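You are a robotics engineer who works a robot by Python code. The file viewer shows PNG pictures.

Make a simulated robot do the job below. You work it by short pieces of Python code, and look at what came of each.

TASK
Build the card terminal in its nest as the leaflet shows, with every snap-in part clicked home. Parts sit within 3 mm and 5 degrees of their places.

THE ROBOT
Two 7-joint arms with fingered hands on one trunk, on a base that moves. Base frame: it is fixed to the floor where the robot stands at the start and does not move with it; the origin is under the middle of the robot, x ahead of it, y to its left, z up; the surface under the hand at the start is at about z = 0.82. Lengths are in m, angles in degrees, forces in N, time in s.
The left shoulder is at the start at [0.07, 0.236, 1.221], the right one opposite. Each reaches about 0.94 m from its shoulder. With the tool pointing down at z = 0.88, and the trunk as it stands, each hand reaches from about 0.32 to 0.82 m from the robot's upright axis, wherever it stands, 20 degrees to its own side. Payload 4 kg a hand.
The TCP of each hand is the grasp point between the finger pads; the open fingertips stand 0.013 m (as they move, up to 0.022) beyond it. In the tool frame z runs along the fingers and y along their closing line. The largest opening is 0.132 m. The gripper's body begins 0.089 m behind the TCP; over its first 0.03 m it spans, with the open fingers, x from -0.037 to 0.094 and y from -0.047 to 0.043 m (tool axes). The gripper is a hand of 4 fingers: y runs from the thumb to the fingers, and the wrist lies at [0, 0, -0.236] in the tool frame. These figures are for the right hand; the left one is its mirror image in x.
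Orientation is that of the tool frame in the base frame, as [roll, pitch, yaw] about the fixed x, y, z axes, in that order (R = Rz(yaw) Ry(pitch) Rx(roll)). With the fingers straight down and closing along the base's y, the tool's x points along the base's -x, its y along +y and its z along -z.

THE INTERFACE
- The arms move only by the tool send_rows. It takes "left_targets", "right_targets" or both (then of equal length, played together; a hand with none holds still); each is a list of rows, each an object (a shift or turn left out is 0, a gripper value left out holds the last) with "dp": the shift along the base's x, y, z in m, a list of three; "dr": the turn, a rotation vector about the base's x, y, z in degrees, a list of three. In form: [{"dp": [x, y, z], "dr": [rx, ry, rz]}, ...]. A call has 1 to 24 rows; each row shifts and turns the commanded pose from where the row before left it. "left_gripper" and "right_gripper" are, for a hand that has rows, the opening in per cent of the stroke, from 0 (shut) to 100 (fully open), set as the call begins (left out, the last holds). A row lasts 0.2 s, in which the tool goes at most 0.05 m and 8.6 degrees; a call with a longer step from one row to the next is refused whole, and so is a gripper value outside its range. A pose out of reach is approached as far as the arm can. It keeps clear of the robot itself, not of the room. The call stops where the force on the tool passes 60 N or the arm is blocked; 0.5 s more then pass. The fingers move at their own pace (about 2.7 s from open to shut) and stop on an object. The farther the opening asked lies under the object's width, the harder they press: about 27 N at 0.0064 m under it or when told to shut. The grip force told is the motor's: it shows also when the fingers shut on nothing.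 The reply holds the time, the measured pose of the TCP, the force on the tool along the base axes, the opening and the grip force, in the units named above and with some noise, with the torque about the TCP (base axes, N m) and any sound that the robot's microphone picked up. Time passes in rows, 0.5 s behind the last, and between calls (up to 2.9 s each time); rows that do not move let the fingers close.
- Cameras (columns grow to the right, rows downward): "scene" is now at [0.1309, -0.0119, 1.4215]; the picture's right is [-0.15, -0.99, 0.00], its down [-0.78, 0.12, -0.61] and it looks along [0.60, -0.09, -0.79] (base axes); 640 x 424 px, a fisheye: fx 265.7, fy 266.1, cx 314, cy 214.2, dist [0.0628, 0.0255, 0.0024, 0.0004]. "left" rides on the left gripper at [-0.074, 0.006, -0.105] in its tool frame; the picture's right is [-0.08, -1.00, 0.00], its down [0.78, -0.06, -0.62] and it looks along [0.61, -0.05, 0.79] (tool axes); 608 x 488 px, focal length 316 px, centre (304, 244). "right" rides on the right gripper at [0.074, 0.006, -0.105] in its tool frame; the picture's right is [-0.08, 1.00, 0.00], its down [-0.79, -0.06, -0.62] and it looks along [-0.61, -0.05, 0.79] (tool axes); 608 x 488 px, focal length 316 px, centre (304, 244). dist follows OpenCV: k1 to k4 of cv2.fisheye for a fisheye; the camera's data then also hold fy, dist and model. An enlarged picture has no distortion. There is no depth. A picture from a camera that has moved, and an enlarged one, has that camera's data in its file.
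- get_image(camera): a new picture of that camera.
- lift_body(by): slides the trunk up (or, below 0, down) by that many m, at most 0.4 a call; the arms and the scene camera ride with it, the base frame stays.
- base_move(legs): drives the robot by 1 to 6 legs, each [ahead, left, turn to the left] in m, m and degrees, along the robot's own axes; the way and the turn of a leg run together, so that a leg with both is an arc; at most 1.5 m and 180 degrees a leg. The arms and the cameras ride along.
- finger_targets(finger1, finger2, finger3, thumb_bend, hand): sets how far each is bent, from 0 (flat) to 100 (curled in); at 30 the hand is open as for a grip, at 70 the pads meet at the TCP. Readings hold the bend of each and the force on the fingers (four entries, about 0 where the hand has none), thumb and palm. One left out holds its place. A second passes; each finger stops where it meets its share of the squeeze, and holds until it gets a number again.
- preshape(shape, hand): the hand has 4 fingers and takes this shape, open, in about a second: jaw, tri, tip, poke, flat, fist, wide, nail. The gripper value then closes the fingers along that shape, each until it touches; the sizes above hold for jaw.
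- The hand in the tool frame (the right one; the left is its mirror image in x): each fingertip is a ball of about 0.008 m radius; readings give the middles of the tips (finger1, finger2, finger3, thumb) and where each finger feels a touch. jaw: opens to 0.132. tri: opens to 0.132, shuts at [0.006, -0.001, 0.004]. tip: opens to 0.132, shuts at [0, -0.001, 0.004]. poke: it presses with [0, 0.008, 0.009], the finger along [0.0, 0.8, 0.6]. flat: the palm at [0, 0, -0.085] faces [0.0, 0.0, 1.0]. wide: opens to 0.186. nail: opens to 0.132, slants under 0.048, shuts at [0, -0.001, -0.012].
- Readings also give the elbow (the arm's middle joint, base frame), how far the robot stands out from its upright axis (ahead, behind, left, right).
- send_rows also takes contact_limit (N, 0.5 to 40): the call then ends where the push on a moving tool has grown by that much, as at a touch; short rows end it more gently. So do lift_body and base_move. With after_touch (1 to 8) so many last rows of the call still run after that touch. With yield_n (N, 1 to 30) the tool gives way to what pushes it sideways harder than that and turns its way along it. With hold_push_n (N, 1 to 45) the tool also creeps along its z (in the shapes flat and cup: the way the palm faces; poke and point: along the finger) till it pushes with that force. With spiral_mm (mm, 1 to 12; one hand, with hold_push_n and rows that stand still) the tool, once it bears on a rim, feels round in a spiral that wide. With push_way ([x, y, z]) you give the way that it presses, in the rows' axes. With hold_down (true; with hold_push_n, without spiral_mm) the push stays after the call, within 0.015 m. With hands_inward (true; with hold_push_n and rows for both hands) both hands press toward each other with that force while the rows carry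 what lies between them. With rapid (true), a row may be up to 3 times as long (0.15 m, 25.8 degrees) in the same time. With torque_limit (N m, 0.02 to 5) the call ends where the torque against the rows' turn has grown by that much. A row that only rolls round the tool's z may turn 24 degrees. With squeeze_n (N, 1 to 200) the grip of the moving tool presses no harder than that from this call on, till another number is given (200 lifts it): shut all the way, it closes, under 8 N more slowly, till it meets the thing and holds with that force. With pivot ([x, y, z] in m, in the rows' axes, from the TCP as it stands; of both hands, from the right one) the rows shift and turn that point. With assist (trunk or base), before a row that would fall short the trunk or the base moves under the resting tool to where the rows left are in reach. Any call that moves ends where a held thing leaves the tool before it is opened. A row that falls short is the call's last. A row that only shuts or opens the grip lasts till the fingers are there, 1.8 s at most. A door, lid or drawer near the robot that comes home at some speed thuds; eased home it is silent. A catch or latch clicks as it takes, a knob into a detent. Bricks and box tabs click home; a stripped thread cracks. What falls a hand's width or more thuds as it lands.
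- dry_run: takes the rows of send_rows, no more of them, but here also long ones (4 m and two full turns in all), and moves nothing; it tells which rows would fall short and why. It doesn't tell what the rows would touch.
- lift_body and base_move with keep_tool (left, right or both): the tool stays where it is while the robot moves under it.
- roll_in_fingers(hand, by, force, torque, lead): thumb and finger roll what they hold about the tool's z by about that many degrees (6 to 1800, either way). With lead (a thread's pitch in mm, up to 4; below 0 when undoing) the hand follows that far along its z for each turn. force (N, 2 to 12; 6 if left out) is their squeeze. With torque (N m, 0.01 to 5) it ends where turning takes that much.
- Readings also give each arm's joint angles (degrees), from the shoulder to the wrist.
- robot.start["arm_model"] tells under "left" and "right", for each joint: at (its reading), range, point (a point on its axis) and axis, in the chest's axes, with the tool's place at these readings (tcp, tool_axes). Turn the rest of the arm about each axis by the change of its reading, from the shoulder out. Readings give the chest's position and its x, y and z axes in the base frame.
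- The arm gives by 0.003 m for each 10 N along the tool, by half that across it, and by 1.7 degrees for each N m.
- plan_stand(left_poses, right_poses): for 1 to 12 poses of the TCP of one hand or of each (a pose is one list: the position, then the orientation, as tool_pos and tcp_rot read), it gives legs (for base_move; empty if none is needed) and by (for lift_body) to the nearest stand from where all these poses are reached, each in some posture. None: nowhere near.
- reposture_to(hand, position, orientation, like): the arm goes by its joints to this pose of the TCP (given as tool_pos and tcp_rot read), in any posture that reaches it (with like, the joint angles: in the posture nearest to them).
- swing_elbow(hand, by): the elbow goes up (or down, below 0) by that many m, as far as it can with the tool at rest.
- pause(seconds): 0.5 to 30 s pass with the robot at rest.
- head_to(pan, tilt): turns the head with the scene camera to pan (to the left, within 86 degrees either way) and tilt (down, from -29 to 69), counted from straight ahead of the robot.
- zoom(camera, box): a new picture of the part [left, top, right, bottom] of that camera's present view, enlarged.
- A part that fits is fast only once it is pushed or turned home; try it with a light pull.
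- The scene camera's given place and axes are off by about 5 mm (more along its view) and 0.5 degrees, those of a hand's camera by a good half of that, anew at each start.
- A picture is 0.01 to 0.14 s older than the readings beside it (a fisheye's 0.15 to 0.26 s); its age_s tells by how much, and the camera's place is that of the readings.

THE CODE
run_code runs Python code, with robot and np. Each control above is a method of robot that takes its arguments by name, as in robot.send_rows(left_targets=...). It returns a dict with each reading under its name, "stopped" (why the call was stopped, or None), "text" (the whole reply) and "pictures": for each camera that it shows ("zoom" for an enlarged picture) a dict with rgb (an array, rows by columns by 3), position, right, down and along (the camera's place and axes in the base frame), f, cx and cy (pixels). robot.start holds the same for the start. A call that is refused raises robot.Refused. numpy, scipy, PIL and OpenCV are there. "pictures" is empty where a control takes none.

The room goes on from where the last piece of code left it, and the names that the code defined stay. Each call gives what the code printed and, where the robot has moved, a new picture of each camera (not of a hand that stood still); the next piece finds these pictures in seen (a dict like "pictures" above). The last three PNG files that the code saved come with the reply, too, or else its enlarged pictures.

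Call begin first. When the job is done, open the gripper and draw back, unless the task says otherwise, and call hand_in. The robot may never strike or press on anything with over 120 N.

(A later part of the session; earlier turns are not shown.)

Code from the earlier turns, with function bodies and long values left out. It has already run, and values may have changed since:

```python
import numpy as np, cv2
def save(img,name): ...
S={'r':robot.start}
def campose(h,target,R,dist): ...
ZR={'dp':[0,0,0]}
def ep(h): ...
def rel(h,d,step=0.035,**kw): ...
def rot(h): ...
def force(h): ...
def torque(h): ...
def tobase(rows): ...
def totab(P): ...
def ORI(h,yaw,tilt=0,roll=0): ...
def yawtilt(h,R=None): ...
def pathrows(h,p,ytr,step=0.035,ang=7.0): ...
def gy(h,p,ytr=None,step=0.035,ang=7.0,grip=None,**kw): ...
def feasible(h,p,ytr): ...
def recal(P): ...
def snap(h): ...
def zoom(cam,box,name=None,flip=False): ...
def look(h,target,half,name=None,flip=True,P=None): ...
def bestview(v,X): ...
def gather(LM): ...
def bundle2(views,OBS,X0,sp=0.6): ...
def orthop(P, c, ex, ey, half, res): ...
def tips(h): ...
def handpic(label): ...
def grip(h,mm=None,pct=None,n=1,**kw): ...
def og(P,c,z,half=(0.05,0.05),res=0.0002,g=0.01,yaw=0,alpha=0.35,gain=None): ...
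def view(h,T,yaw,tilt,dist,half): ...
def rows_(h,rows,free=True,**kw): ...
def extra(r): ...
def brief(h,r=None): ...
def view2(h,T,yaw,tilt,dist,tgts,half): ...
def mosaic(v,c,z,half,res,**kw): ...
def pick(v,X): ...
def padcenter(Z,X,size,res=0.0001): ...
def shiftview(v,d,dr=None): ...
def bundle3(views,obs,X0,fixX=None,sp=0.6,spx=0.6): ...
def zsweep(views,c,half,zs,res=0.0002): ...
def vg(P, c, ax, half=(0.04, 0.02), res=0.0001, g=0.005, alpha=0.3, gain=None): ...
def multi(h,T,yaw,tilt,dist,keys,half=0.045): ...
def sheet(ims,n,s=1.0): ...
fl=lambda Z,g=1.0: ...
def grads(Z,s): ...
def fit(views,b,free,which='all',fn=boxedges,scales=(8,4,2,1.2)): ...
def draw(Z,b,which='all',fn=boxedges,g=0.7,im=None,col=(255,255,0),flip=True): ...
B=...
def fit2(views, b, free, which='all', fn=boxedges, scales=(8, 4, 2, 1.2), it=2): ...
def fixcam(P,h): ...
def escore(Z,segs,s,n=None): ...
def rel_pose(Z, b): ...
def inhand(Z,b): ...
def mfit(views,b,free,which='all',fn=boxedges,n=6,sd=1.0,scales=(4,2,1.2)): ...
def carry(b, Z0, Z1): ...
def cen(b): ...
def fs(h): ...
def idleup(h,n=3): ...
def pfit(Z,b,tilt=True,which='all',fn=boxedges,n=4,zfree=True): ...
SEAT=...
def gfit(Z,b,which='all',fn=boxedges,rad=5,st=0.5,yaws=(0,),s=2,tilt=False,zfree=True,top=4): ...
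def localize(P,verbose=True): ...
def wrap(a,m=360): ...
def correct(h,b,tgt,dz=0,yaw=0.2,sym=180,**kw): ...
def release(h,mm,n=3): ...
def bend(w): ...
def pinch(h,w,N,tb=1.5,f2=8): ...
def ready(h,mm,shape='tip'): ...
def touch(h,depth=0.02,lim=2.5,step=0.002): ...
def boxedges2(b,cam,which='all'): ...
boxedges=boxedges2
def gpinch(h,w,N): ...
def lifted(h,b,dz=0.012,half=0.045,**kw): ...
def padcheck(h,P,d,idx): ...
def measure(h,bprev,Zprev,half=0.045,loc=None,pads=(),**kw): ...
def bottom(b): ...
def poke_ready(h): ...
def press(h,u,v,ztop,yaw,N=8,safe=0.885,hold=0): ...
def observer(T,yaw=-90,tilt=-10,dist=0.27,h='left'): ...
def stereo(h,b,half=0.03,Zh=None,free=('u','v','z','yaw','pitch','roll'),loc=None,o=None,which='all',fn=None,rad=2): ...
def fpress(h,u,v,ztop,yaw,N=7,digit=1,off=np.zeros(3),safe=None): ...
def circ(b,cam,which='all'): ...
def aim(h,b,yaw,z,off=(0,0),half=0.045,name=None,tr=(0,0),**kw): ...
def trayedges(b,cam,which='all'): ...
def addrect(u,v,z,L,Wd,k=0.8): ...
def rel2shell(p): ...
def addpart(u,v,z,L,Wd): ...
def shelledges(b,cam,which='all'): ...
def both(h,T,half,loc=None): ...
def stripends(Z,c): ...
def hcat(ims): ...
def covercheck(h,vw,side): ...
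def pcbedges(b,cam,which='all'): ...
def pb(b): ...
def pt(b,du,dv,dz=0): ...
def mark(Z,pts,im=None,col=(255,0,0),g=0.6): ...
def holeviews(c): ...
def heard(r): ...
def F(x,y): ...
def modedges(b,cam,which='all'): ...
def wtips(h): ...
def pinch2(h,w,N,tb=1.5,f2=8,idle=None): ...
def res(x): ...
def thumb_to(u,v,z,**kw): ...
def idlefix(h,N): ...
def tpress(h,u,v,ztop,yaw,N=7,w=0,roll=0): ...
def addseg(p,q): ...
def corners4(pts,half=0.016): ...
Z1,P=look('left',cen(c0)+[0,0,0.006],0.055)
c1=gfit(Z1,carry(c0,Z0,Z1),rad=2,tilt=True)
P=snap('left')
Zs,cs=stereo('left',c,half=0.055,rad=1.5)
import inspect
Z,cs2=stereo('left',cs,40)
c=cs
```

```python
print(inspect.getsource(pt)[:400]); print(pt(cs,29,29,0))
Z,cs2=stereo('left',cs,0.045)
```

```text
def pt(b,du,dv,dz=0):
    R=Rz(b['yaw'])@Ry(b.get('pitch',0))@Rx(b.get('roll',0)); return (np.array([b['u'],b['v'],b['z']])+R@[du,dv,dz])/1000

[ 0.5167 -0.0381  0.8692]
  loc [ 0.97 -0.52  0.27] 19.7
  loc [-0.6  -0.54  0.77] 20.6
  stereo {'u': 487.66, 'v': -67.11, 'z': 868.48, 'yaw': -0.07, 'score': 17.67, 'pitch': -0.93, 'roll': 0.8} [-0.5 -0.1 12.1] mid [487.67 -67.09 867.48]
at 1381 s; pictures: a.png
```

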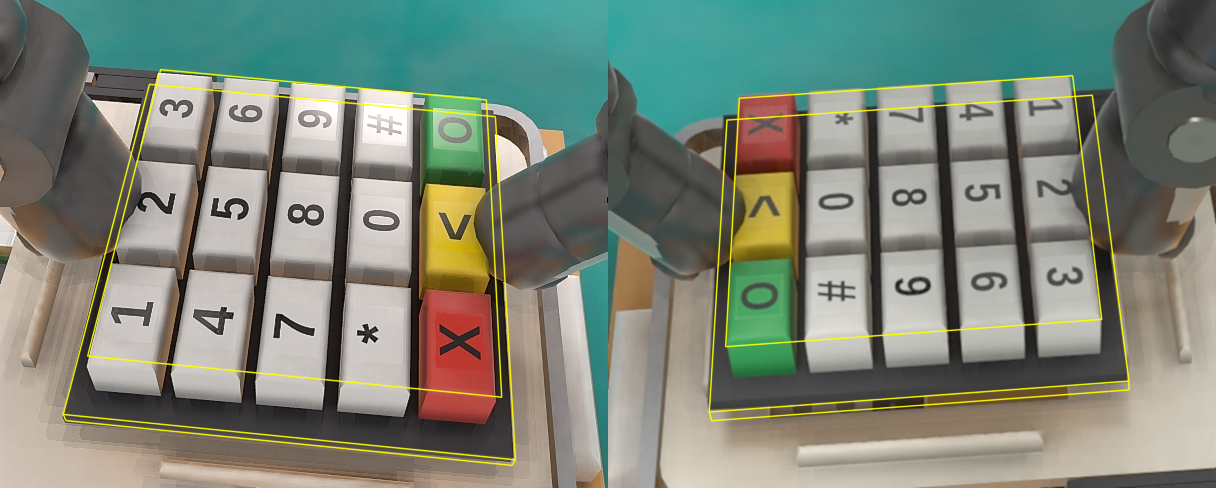

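```python
cs=cs2
r=correct('left',cs,SEAT['key'],dz=-6,yaw=0.1,contact_limit=3); brief('left'); print(heard(r))
Z,cs2=stereo('left',dict(cs,u=488.05,v=-66.8,z=cs['z']-6),0.045,rad=1)
```

```text
correct [ 0.39  0.31 -6.  ] 0.17
left t 1381.7 p [488.  -67.5 873.8] ep [487.9 -67.  874. ] yt [-89.8  -0.2  -1.4] F [-0.  -0.3 -0.5] T [-0.05 -0.02  0.01] w 0.0456 gf 5.9 
['left_touch: [-, [-0.0001, 0.0251, 0.0055], -, [-0.0002, -0.0267, 0.0052]]']
  loc [ 1.32 -0.77 -0.24] 20.1
  loc [-0.38 -0.25  0.44] 19.6
  stereo {'u': 488.84, 'v': -67.2, 'z': 861.37, 'yaw': 0.09, 'score': 17.87, 'pitch': -0.6, 'roll': 0.53} [-0.4 -0.2 12.3] mid [488.85 -67.19 860.37]
at 1382 s; pictures: scene, left, a.png
```

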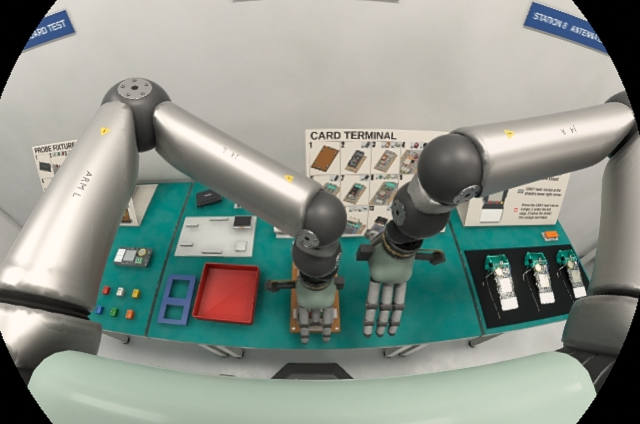

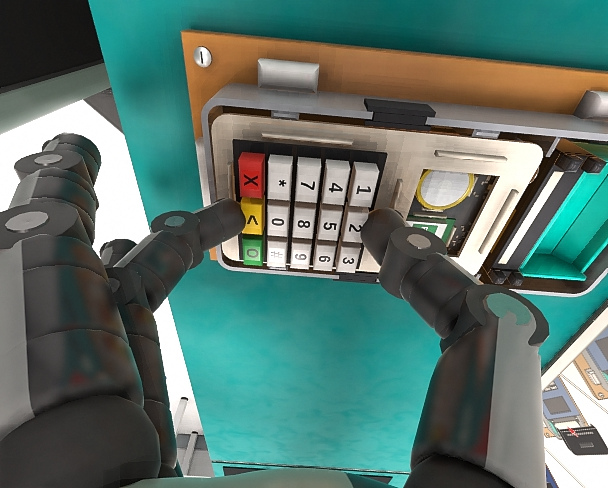

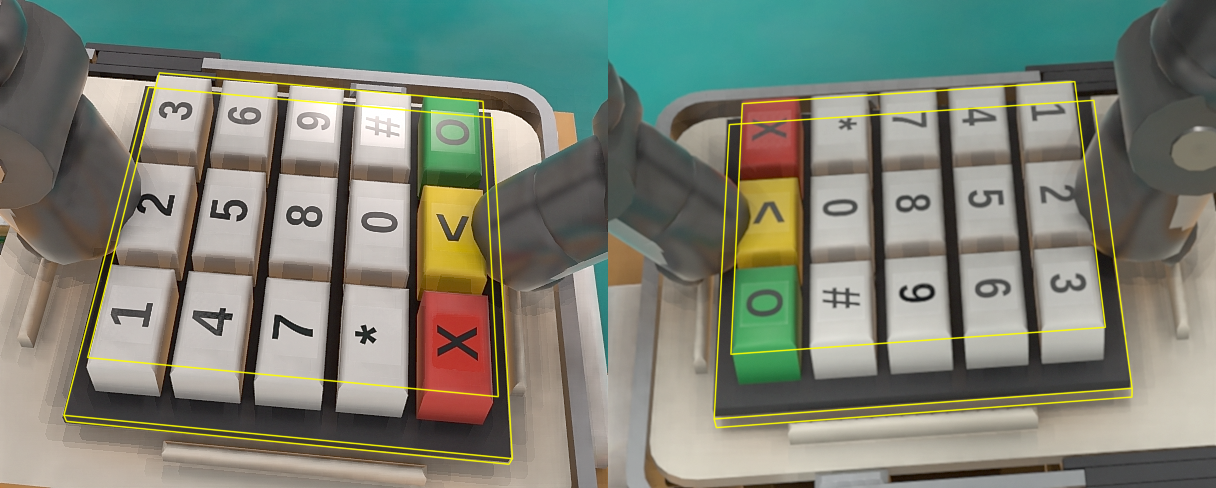

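```python
cs=cs2
r=rows_('left',[{'dp':[-0.0006,0.0004,-0.001]}]+[ZR]*2,contact_limit=3); brief('left')
r=touch('left',0.007,2.5,0.001); print(heard(r)); fs('left')
Z,cs2=stereo('left',dict(cs,u=488.05,v=-66.8,z=ep('left')[2]*1000-12.3),0.045,rad=1)
```

```text
left t 1382.5 p [487.6 -67.2 873.3] ep [487.3 -66.6 873. ] yt [-89.8  -0.2  -1.4] F [ 0.3 -0.  -0.6] T [-0.01  0.02 -0.01] w 0.0456 gf 5.9 
   >> stopped in row 4 (left hand): TOUCH
left t 1383.7 p [486.4 -65.6 870.6] ep [487.3 -66.6 870.6] yt [-89.8  -0.2  -1.4] F [ 0.3 -0.5  0.5] T [-0.01 -0.01 -0.01] w 0.0455 gf 6.1 STOP
['left_touch: [-, [0.0002, 0.0258, 0.0055], -, [-0.0002, -0.0256, 0.0053]]']
   fingers [[-23.1, 81.8, 3.1], [0.2, 31.6, 5.1], [22.1, 77.9, 4.0], [0.0, -32.3, 3.9]] [23.0, 56.0, 26.0, 56.0] [0.1, 6.1, 0.1, 0.1, 5.9, 0.0] 0.0455
  loc [ 0.95 -0.98  0.46] 21.0
  loc [-0.4  -0.36  0.42] 20.9
  stereo {'u': 487.21, 'v': -66.33, 'z': 859.59, 'yaw': -0.23, 'score': 20.55, 'pitch': -0.88, 'roll': -0.01} [-0.6  0.2 11.3] mid [487.23 -66.33 858.59]
at 1384 s; pictures: scene, a.png
```

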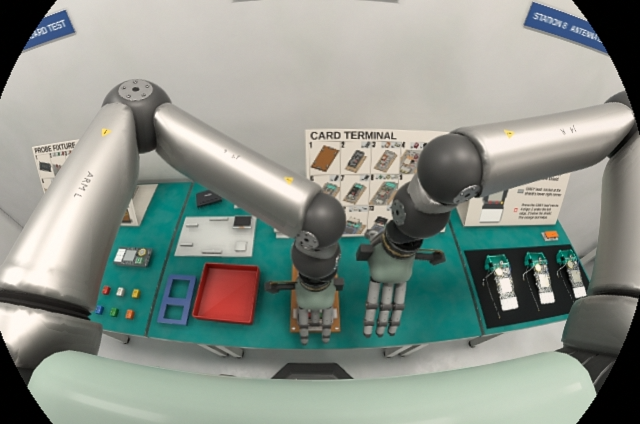

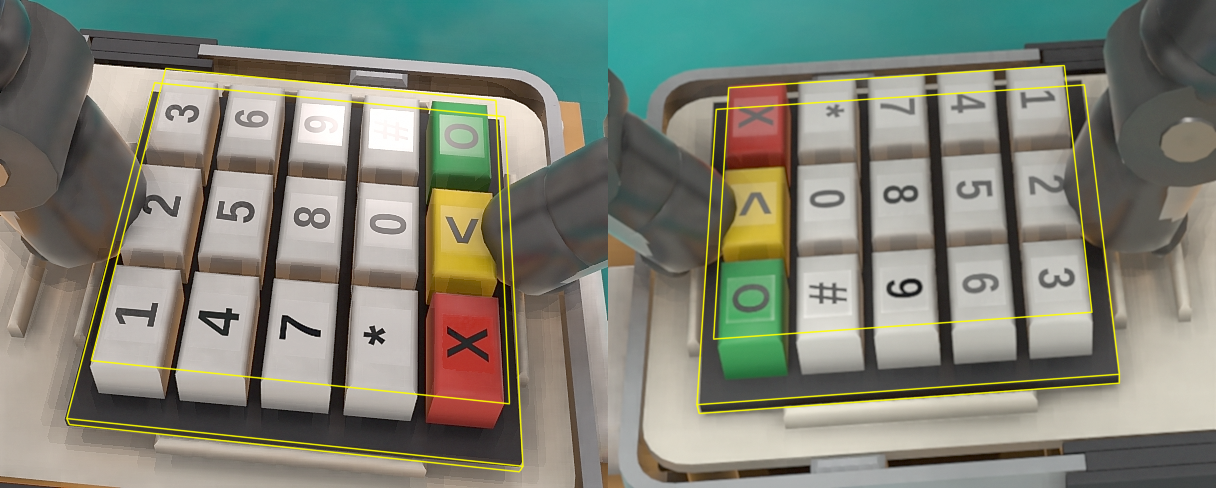

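```python
r=rows_('left',[{'dp':[0.0007,-0.0002,0]}]+[ZR]*2); brief('left')
r=grip('left',57,n=4); print(heard(r)); fs('left')
r=rel('left',[0,0,0.025],step=0.005); print(heard(r)); brief('left')
Z,cs2=stereo('left',dict(cs,u=488.05,v=-66.8,z=857.5,pitch=0,roll=0),0.045,rad=1)
```

```text
left t 1384.4 p [488.  -66.4 870.3] ep [488.  -66.8 870.6] yt [-89.8  -0.1  -1.5] F [-0.3 -0.   1.4] T [-0.03  0.07  0.  ] w 0.0455 gf 5.8 
['left_touch: [-, -, -, [0.0046, -0.0412, 0.011]]']
   fingers [[-23.1, 81.8, 3.1], [0.8, 37.7, 6.0], [22.1, 77.9, 4.0], [-0.4, -36.5, 3.9]] [23.0, 52.0, 26.0, 53.0] [0.1, 0.1, 0.1, 0.0, 8.6, 0.0] 0.057
[]
left t 1388.4 p [489.4 -66.6 895.8] ep [488.5 -66.8 895.7] yt [-89.9   0.   -1.5] F [0.7 0.2 0.4] T [-0.01  0.03 -0.01] w 0.0576 gf 0.0 
  loc [-0.35  0.09 -0.65] 24.6
  loc [-1.28 -0.11  0.32] 21.7
  stereo {'u': 487.17, 'v': -66.5, 'z': 857.67, 'yaw': 0.05, 'score': 23.79, 'pitch': -0.63, 'roll': 0.17} [-0.6  0.4 37.3] mid [487.18 -66.5  856.67]
at 1388 s; pictures: scene, left, a.png
```

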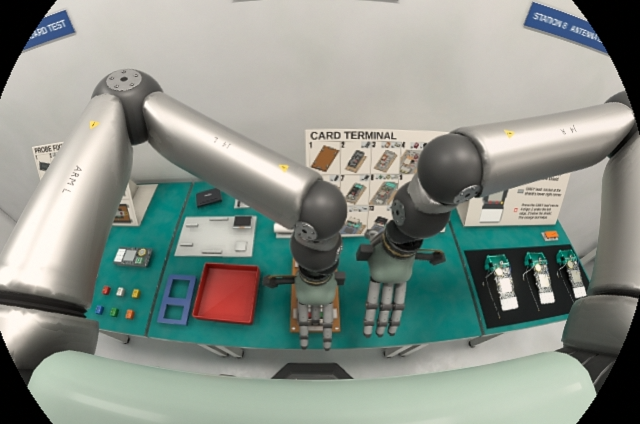

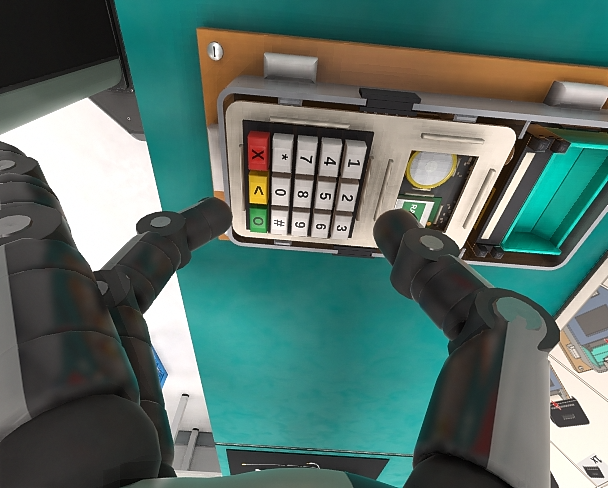

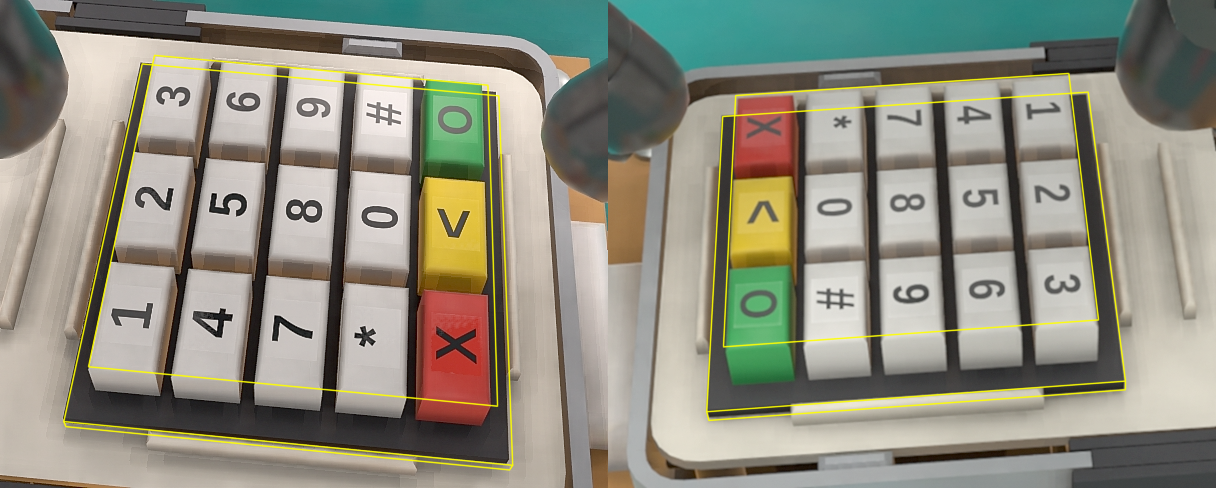

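```python
c=dict(cs2,pitch=0,roll=0)
corners4([pt(c,27,20,0)*1000,pt(c,-27,20,0)*1000,pt(c,-27,-22,0)*1000,pt(c,27,-22,0)*1000],0.018)
```

```text
at 1388 s; pictures: b.png
```

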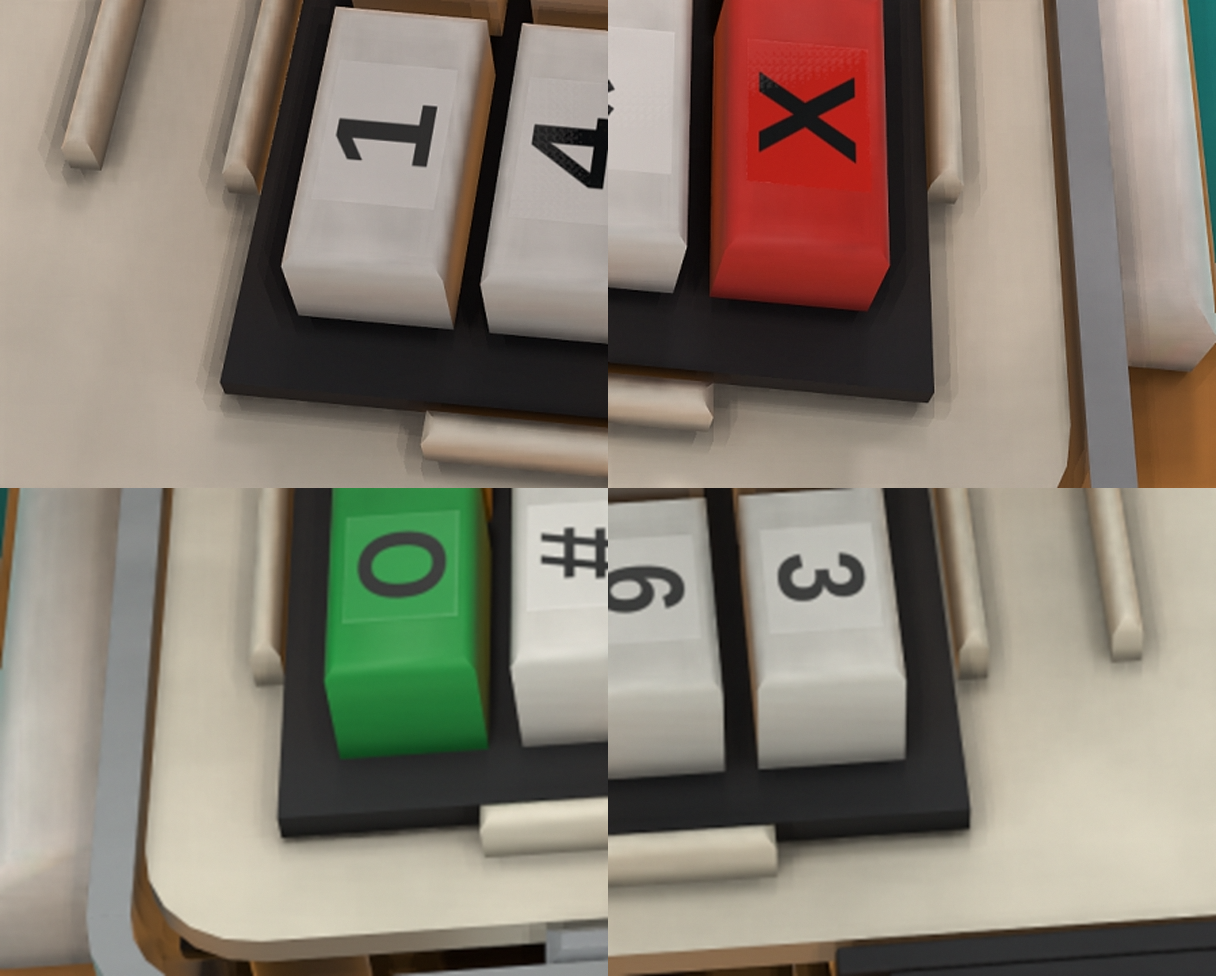

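```python
ok=tpress('left',487.6,-66.7,866,-90,N=9,w=7,roll=0); print(ok)
ready('left',60,'tip')
Z,cs2=stereo('left',dict(cs2,z=857,pitch=0,roll=0),0.045,rad=1)
```

```text
fingers [[-23.1, 101.7, -11.6], [-0.9, 10.6, 5.3], [24.1, 100.0, -9.7], [-0.4, -13.0, 3.7]] [0.0, 69.0, 3.0, 68.0] [0.0, 0.0, 0.0, 0.0, 0.0, 0.1] 0.0061
   >> stopped in row 7 (left hand): TOUCH
left t 1394.5 p [487.2 -66.1 879.4] ep [487.5 -66.8 879.4] yt [-89.8  -0.1  -0. ] F [ 0.7  0.2 -0.2] T [ 0.01  0.02 -0.02] w 0.0062 gf 0.1 STOP
[]
left t 1395.9 p [488.9 -66.5 879.5] ep [487.5 -66.8 879.5] yt [-89.7   0.    0.4] F [1.7 0.7 7.6] T [ 0.08 -0.1   0.01] w 0.0076 gf 0.1 
['left_touch: [-, [0.0023, 0.0099, 0.0143], -, [0.0019, -0.0138, 0.0137]]']
False
   fingers [[-23.0, 101.5, -12.5], [0.0, 36.7, 5.5], [22.4, 101.7, -10.9], [0.0, -38.8, 4.2]] [0.0, 52.0, 1.0, 53.0] [0.1, 0.0, 0.0, 0.0, 0.0, 0.1] 0.0579
  loc [-0.26 -0.71 -0.96] 26.4
  loc [-1.22 -0.11  0.36] 21.9
  stereo {'u': 486.92, 'v': -66.62, 'z': 857.81, 'yaw': 0.01, 'score': 24.28, 'pitch': -0.45, 'roll': 0.1} [-0.6 -0.8 39.3] mid [486.93 -66.62 856.81]
at 1399 s; pictures: scene, a.png
```

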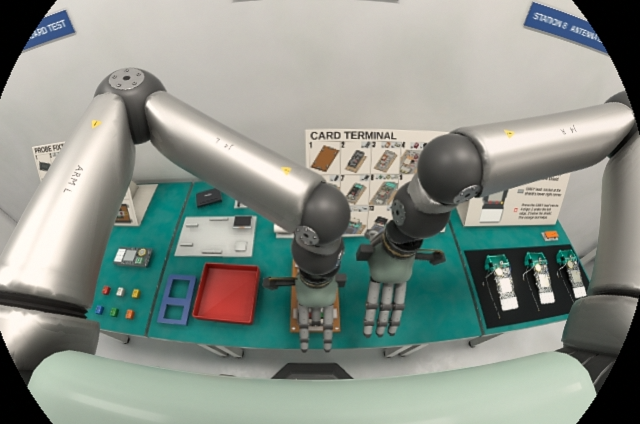

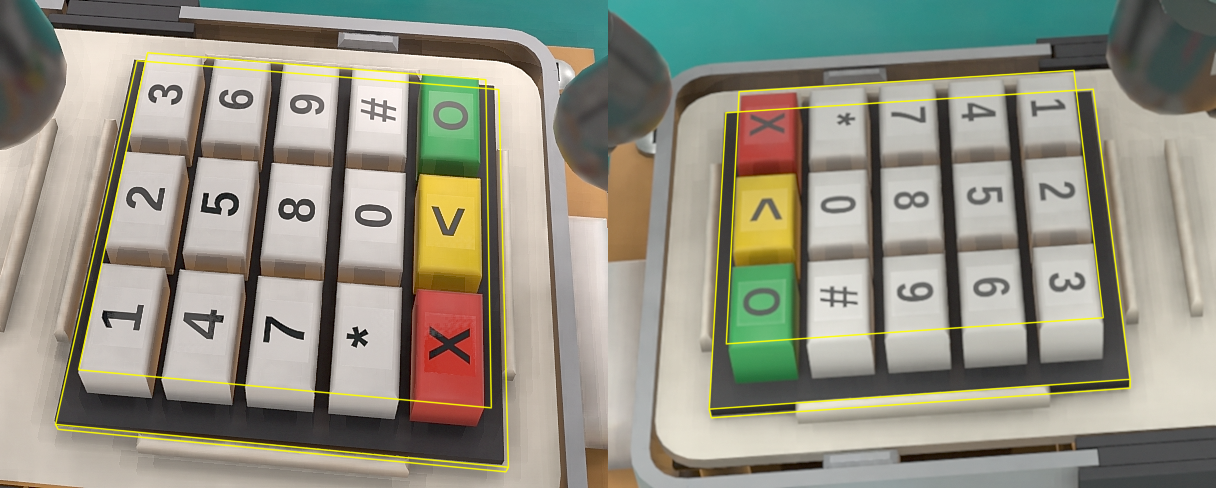

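```python
B['key_placed']=cs2
gy('left',[0.50,-0.05,0.95],[-90,0,0],step=0.02)
gy('right',[0.56,-0.25,0.99],[90,-5])
d=B['disp']
print(feasible('left',[d['u']/1000,d['v']/1000,0.84],[1,0,-2]))
gy('left',[0.62,0.08,0.96],[-45,0,0])
gy('left',[d['u']/1000,d['v']/1000,0.89],[1.2,0,-2])
ready('left',72,'tip')
Z,P=look('left',cen(d),0.05)
c=fit([Z],d,['u','v','yaw'],'all',boxedges,scales=(4,2)); print(pb(c), inhand(Z,c))
save(np.hstack([Z['rgb'][::-1,::-1],draw(Z,c,'all',boxedges)]),'a.png')
```

```text
(True, 'every row is in reach')
   fingers [[-23.0, 101.5, -12.5], [0.5, 44.0, 6.2], [22.4, 101.7, -10.9], [-0.4, -44.9, 4.2]] [1.0, 48.0, 1.0, 48.0] [0.0, 0.0, 0.0, 0.1, 0.0, 0.0] 0.0726
{'u': 746.81, 'v': 148.16, 'z': 836.38, 'yaw': 1.36, 'score': 34.34} [-0.5062 -0.4531 52.8139]
at 1407 s; pictures: scene, right, left, a.png
```

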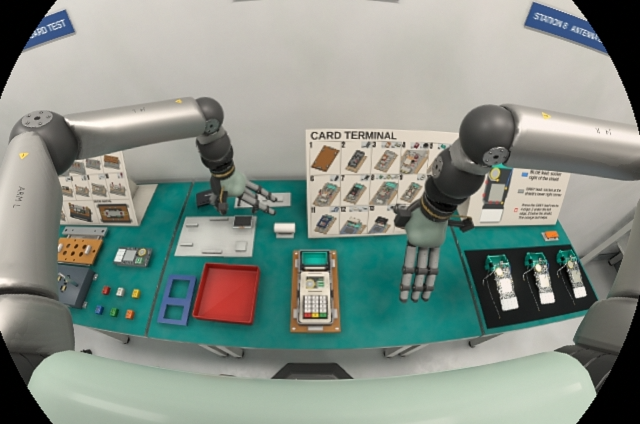

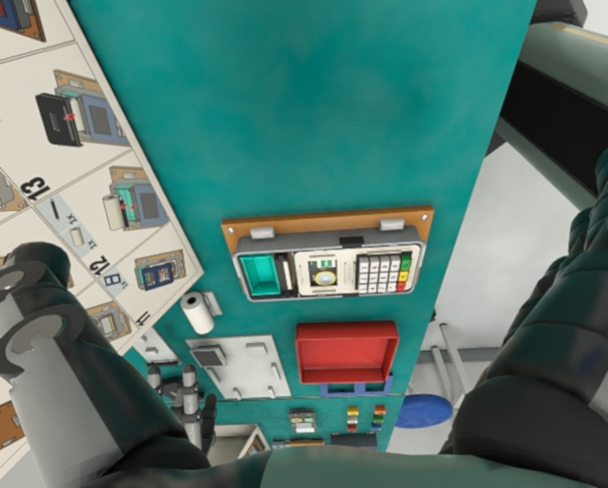

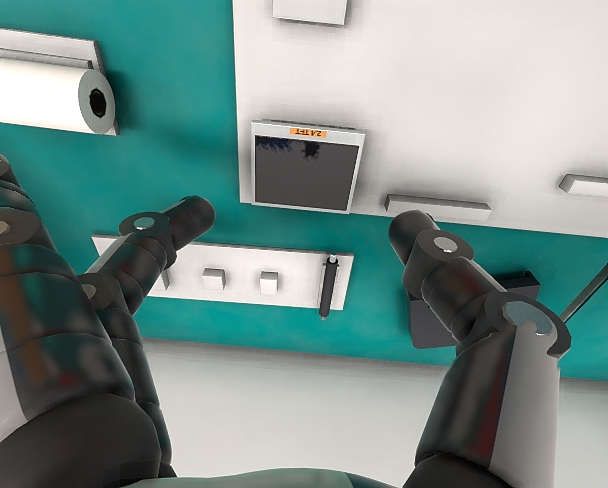

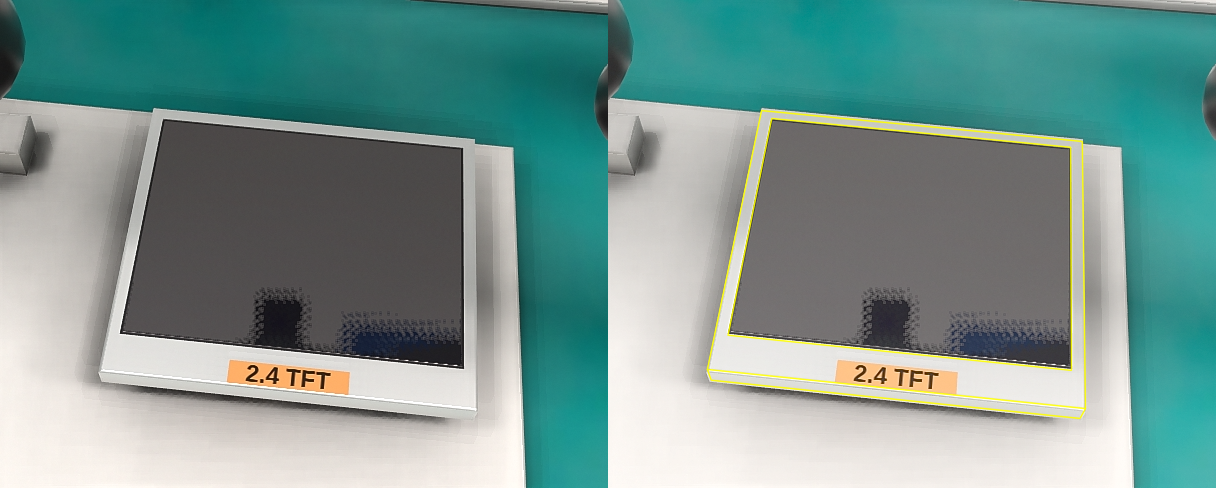

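```python
B['disp']=c
gy('left',[0.70,0.13,0.94],[-60,0,0])
gy('left',[0.72,0.14,0.93],[-120,0,0])
print(S['r']['left_joints'] if 'left_joints' in S['r'] else [k for k in S['r'] if 'left' in k])
print(feasible('left',[0.747,0.148,0.84],[-178.6,0,-2]))
print(feasible('left',[0.5515,-0.067,0.87],[-179.9,0,-2]))
save(snap('left')['rgb'][::-1,::-1],'a.png')
```

```text
['left_tool_pos', 'left_tcp_rot', 'left_wrist_force', 'left_mean force', 'left_wrist_torque', 'left_grip_width', 'left_gripper_force', 'left_shape', 'left_bend', 'left_finger forces', 'left_fingertips', 'left_joint angles', 'left_elbow', "left joints allow a turn about the tool's z of", 'trunk travel left (down, up)']
(True, 'every row is in reach')
(True, 'every row is in reach')
at 1412 s; pictures: scene, left, a.png
```

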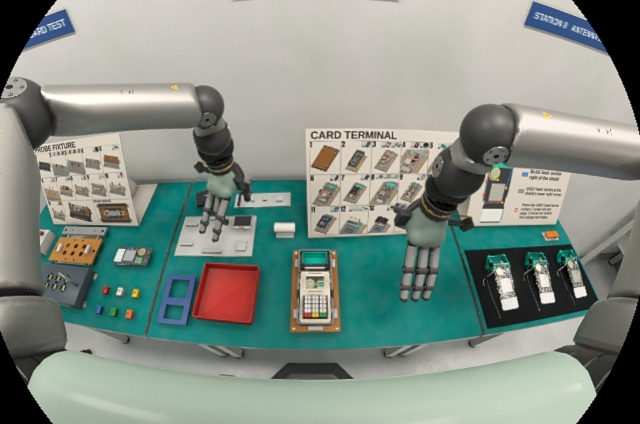

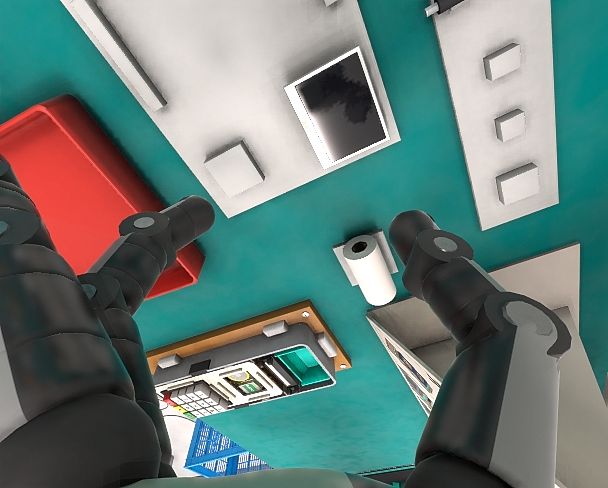

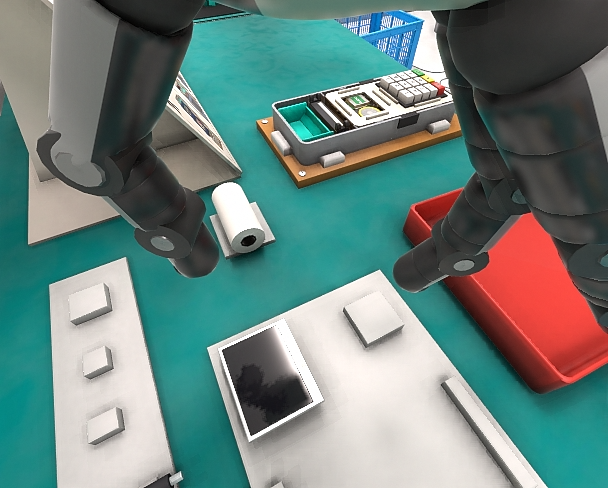

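```python
d=B['disp']
gy('left',[d['u']/1000,d['v']/1000,0.875],[-178.6,0,-2],step=0.02)
ready('left',66,'tip')
Z,P=look('left',cen(d),0.05)
c=fit([Z],d,['u','v','yaw'],'all',boxedges,scales=(4,2)); print(pb(c), inhand(Z,c))
save(np.hstack([Z['rgb'][::-1,::-1],draw(Z,c,'all',boxedges)]),'a.png')
brief('left'); print(wtips('left'))
```

```text
fingers [[-22.5, 95.5, -4.9], [0.5, 41.4, 5.0], [22.5, 102.6, -11.2], [-0.6, -43.2, 3.3]] [7.0, 50.0, 1.0, 49.0] [0.1, 0.0, 0.0, 0.0, 0.0, 0.0] 0.0663
{'u': 746.9, 'v': 148.36, 'z': 836.38, 'yaw': 1.28, 'score': 32.61} [ 1.3015 -2.0852 37.8229]
left t 1418.7 p [748.8 149.4 874.2] ep [747.4 148.7 874.7] yt [-178.3    0.2   -2. ] F [ 0.3 -1.  -0.7] T [0.02 0.02 0.01] w 0.0663 gf 0.1 
[[767.  244.6 883. ]
 [745.7 190.2 871.2]
 [721.8 250.1 889.4]
 [749.3 105.7 869.9]]
at 1419 s; pictures: scene, left, a.png
```

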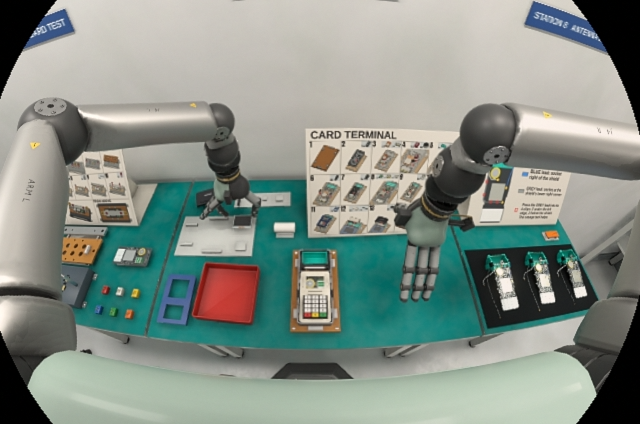

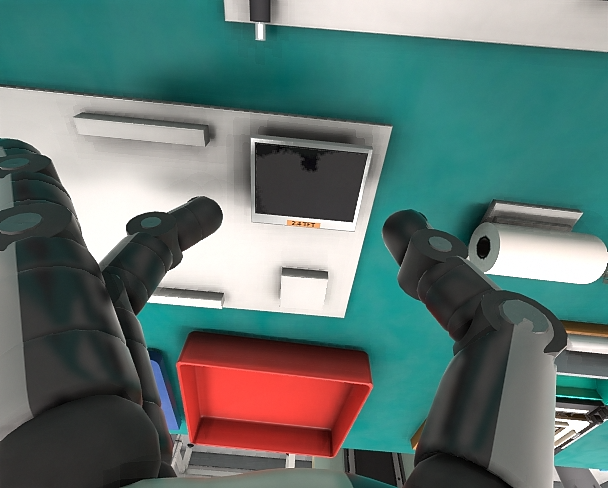

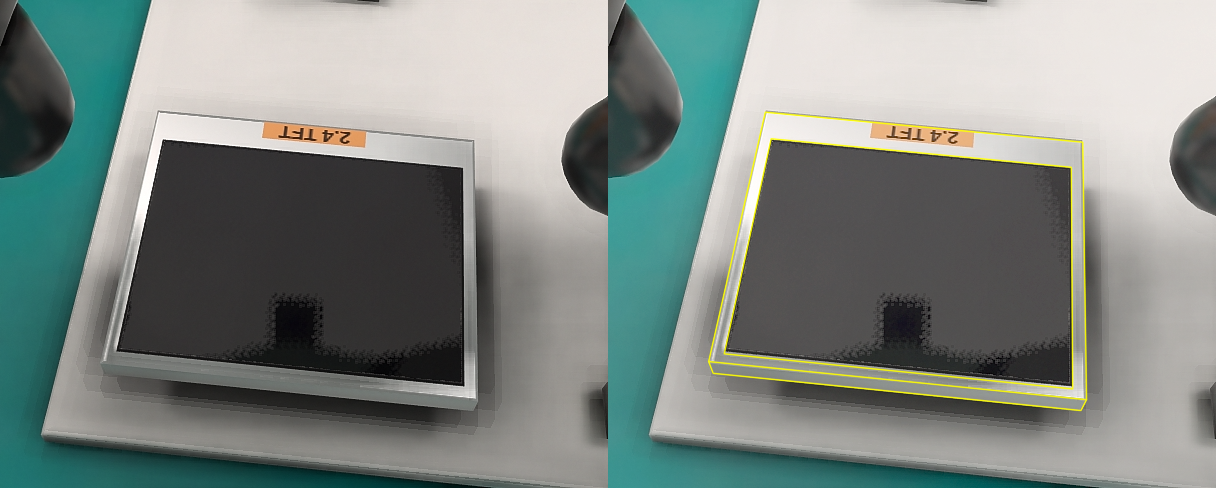

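```python
B['disp']=c
gy('left',[0.7468,0.1486,0.852],[-178.6,0,-1.3],step=0.008)
r=gy('left',[0.7468,0.1486,0.839],[-178.6,0,-1.3],step=0.003,contact_limit=3); brief('left'); print(wtips('left'))
Z,P=look('left',cen(c),0.05)
c2=fit([Z],c,['u','v','yaw'],'all',boxedges,scales=(4,2)); print(pb(c2), inhand(Z,c2))
save(np.hstack([Z['rgb'][::-1,::-1],draw(Z,c2,'all',boxedges)]),'a.png')
```

```text
left t 1421.5 p [746.4 147.8 839.6] ep [746.7 148.4 839.1] yt [-178.3    0.    -1.3] F [0.1 0.9 0. ] T [-0.01  0.01  0.  ] w 0.0663 gf 0.0 
[[766.4 244.4 846.2]
 [745.  189.9 835.1]
 [721.2 250.  852.7]
 [748.6 105.4 834.8]]
{'u': 746.58, 'v': 148.63, 'z': 836.38, 'yaw': 1.24, 'score': 31.23} [0.0788 0.1066 2.6104]
at 1422 s; pictures: scene, left, a.png
```

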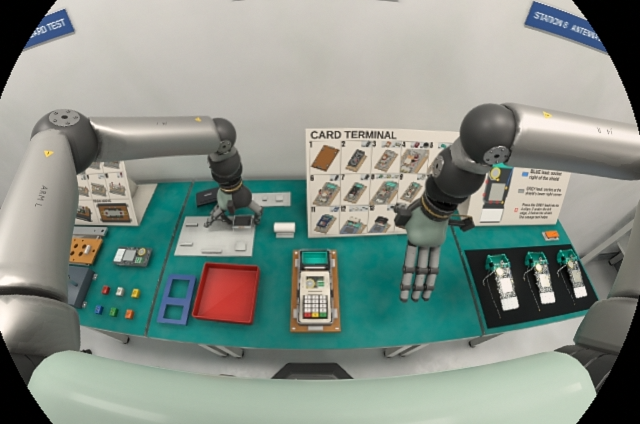

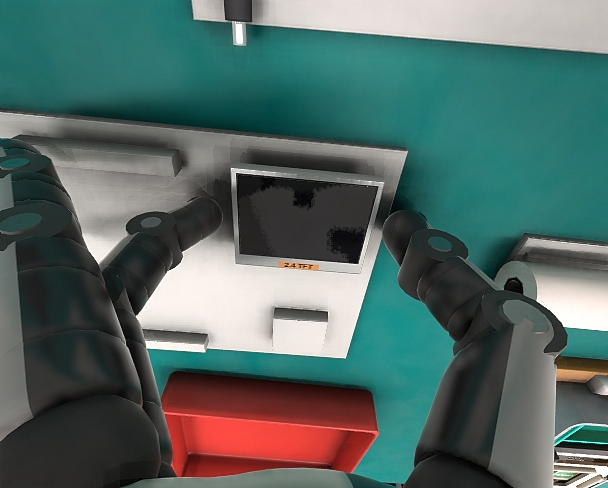

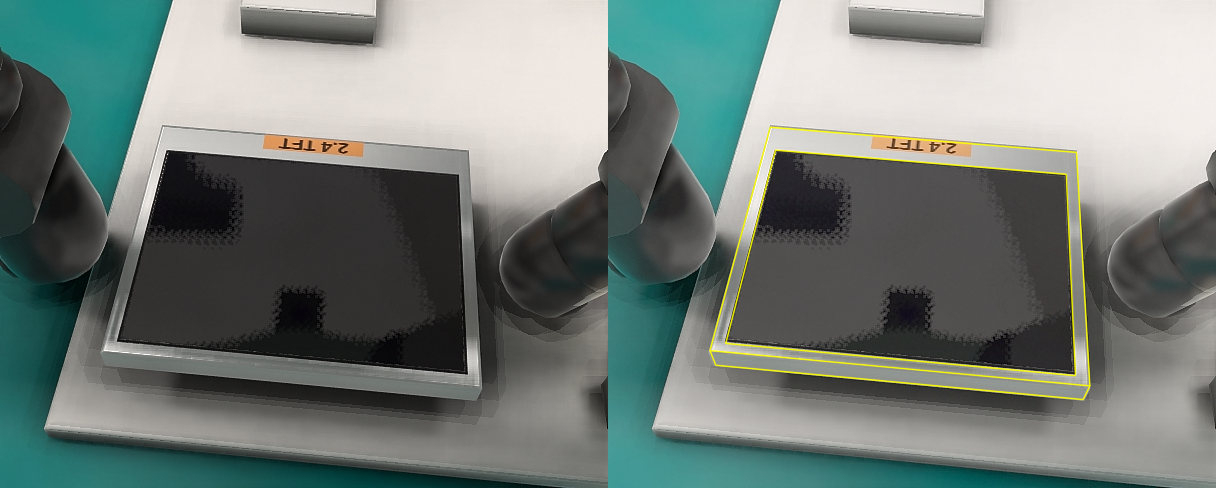

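```python
B['disp']=c2; Z0=Z
r=rows_('left',[ZR]*6,left_gripper=45/132*100,squeeze_n=6); brief('left'); fs('left'); print(heard(r))
if S['r']['left_gripper_force']<4.5:
    r=rows_('left',[ZR]*3); brief('left'); fs('left'); print(heard(r))
r=rel('left',[0,0,0.010],step=0.003); brief('left'); fs('left'); print(heard(r))
c=dict(c2,z=c2['z']+10)
Z,P=look('left',cen(c),0.05)
c3=fit([Z],carry(c2,Z0,Z),['u','v','yaw','pitch'],'all',boxedges,scales=(4,2)); print(pb(c3), inhand(Z,c3))
save(np.hstack([Z['rgb'][::-1,::-1],draw(Z,c3,'all',boxedges)]),'a.png')
```

```text
left t 1423.5 p [746.4 147.8 839.6] ep [746.7 148.4 839.1] yt [-178.3    0.    -1.3] F [-0.4 -0.7  0.4] T [-0.01 -0.    0.01] w 0.0511 gf 5.7 
   fingers [[-23.7, 86.3, 1.1], [-0.2, 32.4, 5.3], [23.0, 83.8, 1.0], [-0.4, -36.7, 4.3]] [18.0, 55.0, 20.0, 54.0] [0.0, 5.6, 0.0, 0.1, 5.6, 0.0] 0.0511
['left_touch: [-, [-0.0004, 0.0266, 0.0041], -, [-0.0001, -0.0289, 0.004]]']
left t 1424.8 p [746.6 148.6 849.8] ep [746.7 148.5 849.3] yt [-178.3    0.1   -1.3] F [-0.8  0.7 -0.5] T [-0.03  0.    0.01] w 0.0511 gf 5.6 
   fingers [[-23.4, 85.0, 0.8], [-0.2, 32.4, 5.3], [23.0, 81.9, 2.9], [-0.4, -36.7, 4.3]] [18.0, 55.0, 22.0, 54.0] [0.1, 5.6, 0.1, 0.0, 5.7, 0.0] 0.0511
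['left_touch: [-, [0.0, 0.0274, 0.0056], -, [0.0, -0.0292, 0.0044]]']
{'u': 746.1, 'v': 148.16, 'z': 846.58, 'yaw': 1.28, 'score': 27.93, 'pitch': 0.7, 'roll': 0.0} [ 0.2491 -0.4399  2.5988]
at 1425 s; pictures: scene, left, a.png
```

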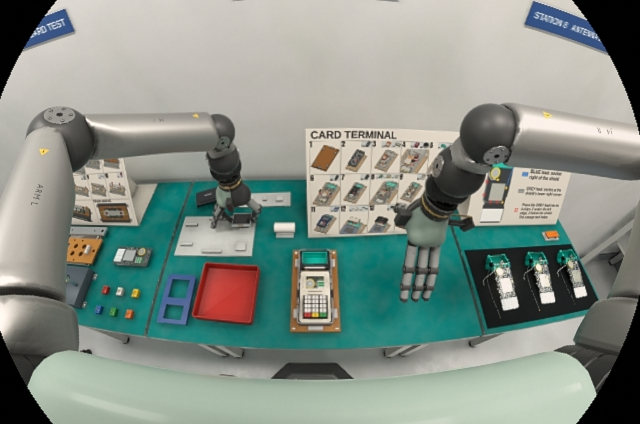

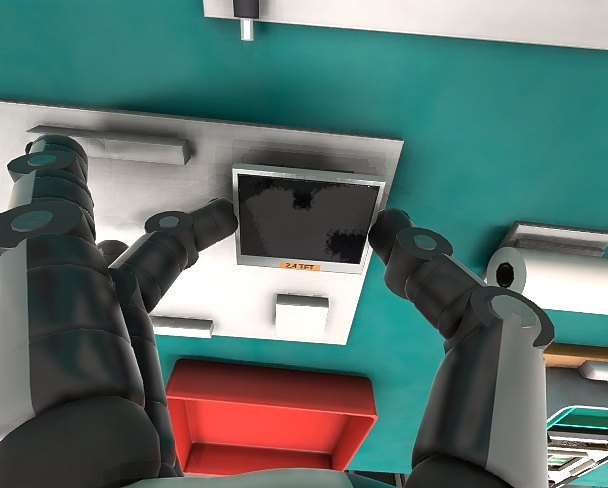

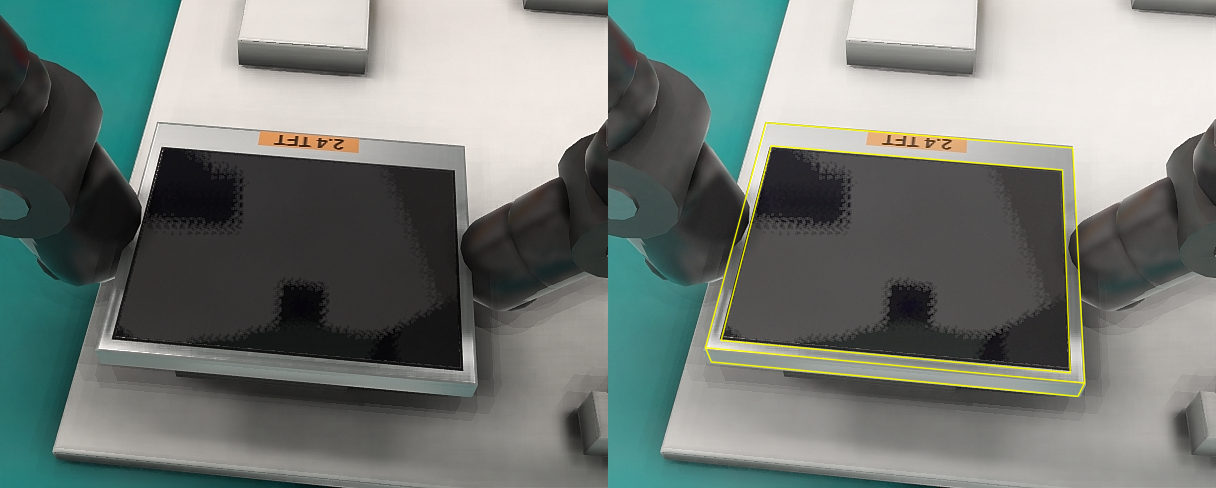

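```python
Z0=Z; b0=c3
gy('left',[0.7467,0.1485,0.90],[-178.6,0,-1.3],step=0.012)
gy('left',[0.64,0.04,0.915],[-179.5,0,-1.3],step=0.02)
gy('left',[0.5515,-0.0668,0.895],[-179.6,0,-1.3],step=0.02); brief('left'); fs('left')
T=np.array([0.5515,-0.0668,0.872])
for yaw,tilt,dist in [(90,-5,0.27),(90,-10,0.29),(90,-15,0.29),(100,-10,0.29)]:
    p=campose('right',T,ORI('right',yaw,tilt),dist); print(yaw,tilt,p.round(3),feasible('right',p,[yaw,tilt]))
save(snap('left')['rgb'][::-1,::-1],'a.png')
```

```text
left t 1430.8 p [550.5 -67.1 894.9] ep [551.2 -66.9 895. ] yt [-179.8    0.4   -1.1] F [ 0.2 -1.6  0.6] T [-0.    0.01  0.02] w 0.0511 gf 5.5 
   fingers [[-23.4, 85.0, 0.8], [-0.2, 32.4, 5.3], [23.0, 81.9, 2.9], [-0.4, -36.7, 4.3]] [18.0, 55.0, 22.0, 54.0] [0.0, 5.7, 0.0, 0.0, 5.7, 0.1] 0.0511
90 -5 [ 0.544 -0.167  0.972] (True, 'every row is in reach')
90 -10 [ 0.543 -0.19   0.976] (True, 'every row is in reach')
90 -15 [ 0.543 -0.198  0.965] (True, 'every row is in reach')
100 -10 [ 0.564 -0.189  0.976] (True, 'every row is in reach')
at 1431 s; pictures: scene, left, a.png
```

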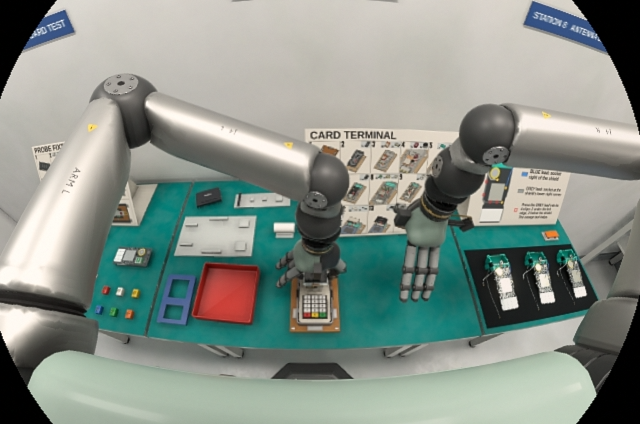

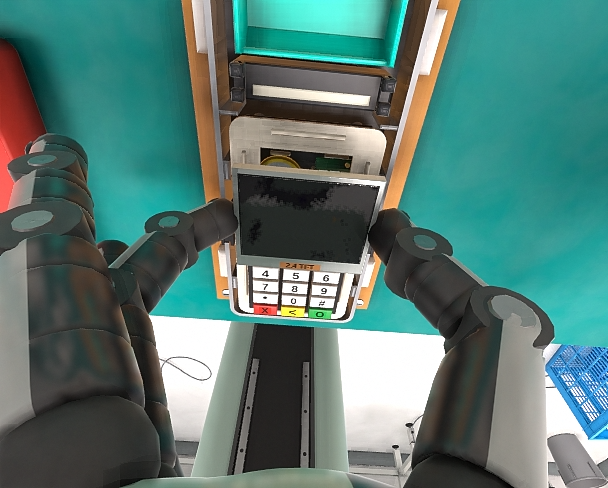

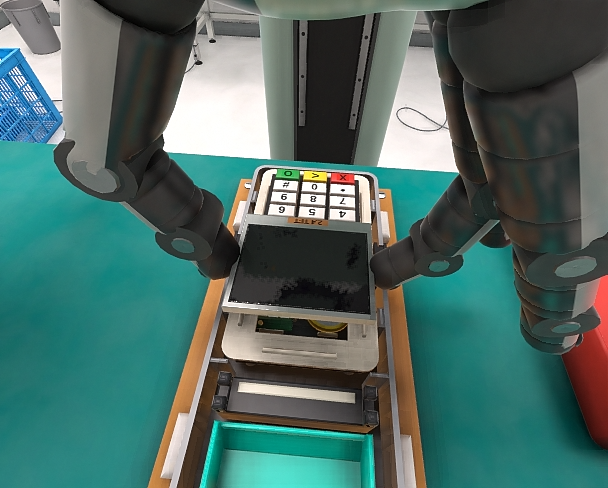

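```python
T=np.array([0.5515,-0.0668,0.865])
for yaw,tilt,dist in [(90,-20,0.33),(90,-15,0.33),(100,-15,0.33),(80,-15,0.33)]:
    p=campose('right',T,ORI('right',yaw,tilt),dist); ok=feasible('right',p,[yaw,tilt]); print(yaw,tilt,p.round(3),ok)
    if ok[0]: gy('right',p,[yaw,tilt],step=0.02); break
r=gy('left',[0.5515,-0.0668,0.880],[-179.6,0,-1.3],step=0.004,contact_limit=3); brief('left')
Zl,P=look('left',[0.5515,-0.0668,0.877],0.045)
b=carry(b0,Z0,Zl); print(pb(b))
Z,cs=stereo('left',b,0.05,rad=2)
```

```text
90 -20 [ 0.541 -0.24   0.968] (True, 'every row is in reach')
left t 1433.4 p [552.5 -67.8 881.2] ep [551.8 -67.1 880.3] yt [-179.9    0.3   -1.7] F [ 0.7 -0.6 -0.4] T [-0.05 -0.01  0.  ] w 0.0511 gf 6.2 
{'u': 551.63, 'v': -67.89, 'z': 877.96, 'yaw': -0.15, 'score': 27.93, 'pitch': 0.25, 'roll': 0.46}
  loc [-0.93 -0.72  0.2 ] 20.1
  loc [ 0.18  2.56 -0.51] 19.9
  stereo {'u': 551.42, 'v': -68.62, 'z': 879.14, 'yaw': -0.06, 'score': 23.51, 'pitch': -0.55, 'roll': 0.47} [-0.5 -0.4  1.6] mid [551.44 -68.6  876.69]
at 1433 s; pictures: scene, right, left, a.png
```

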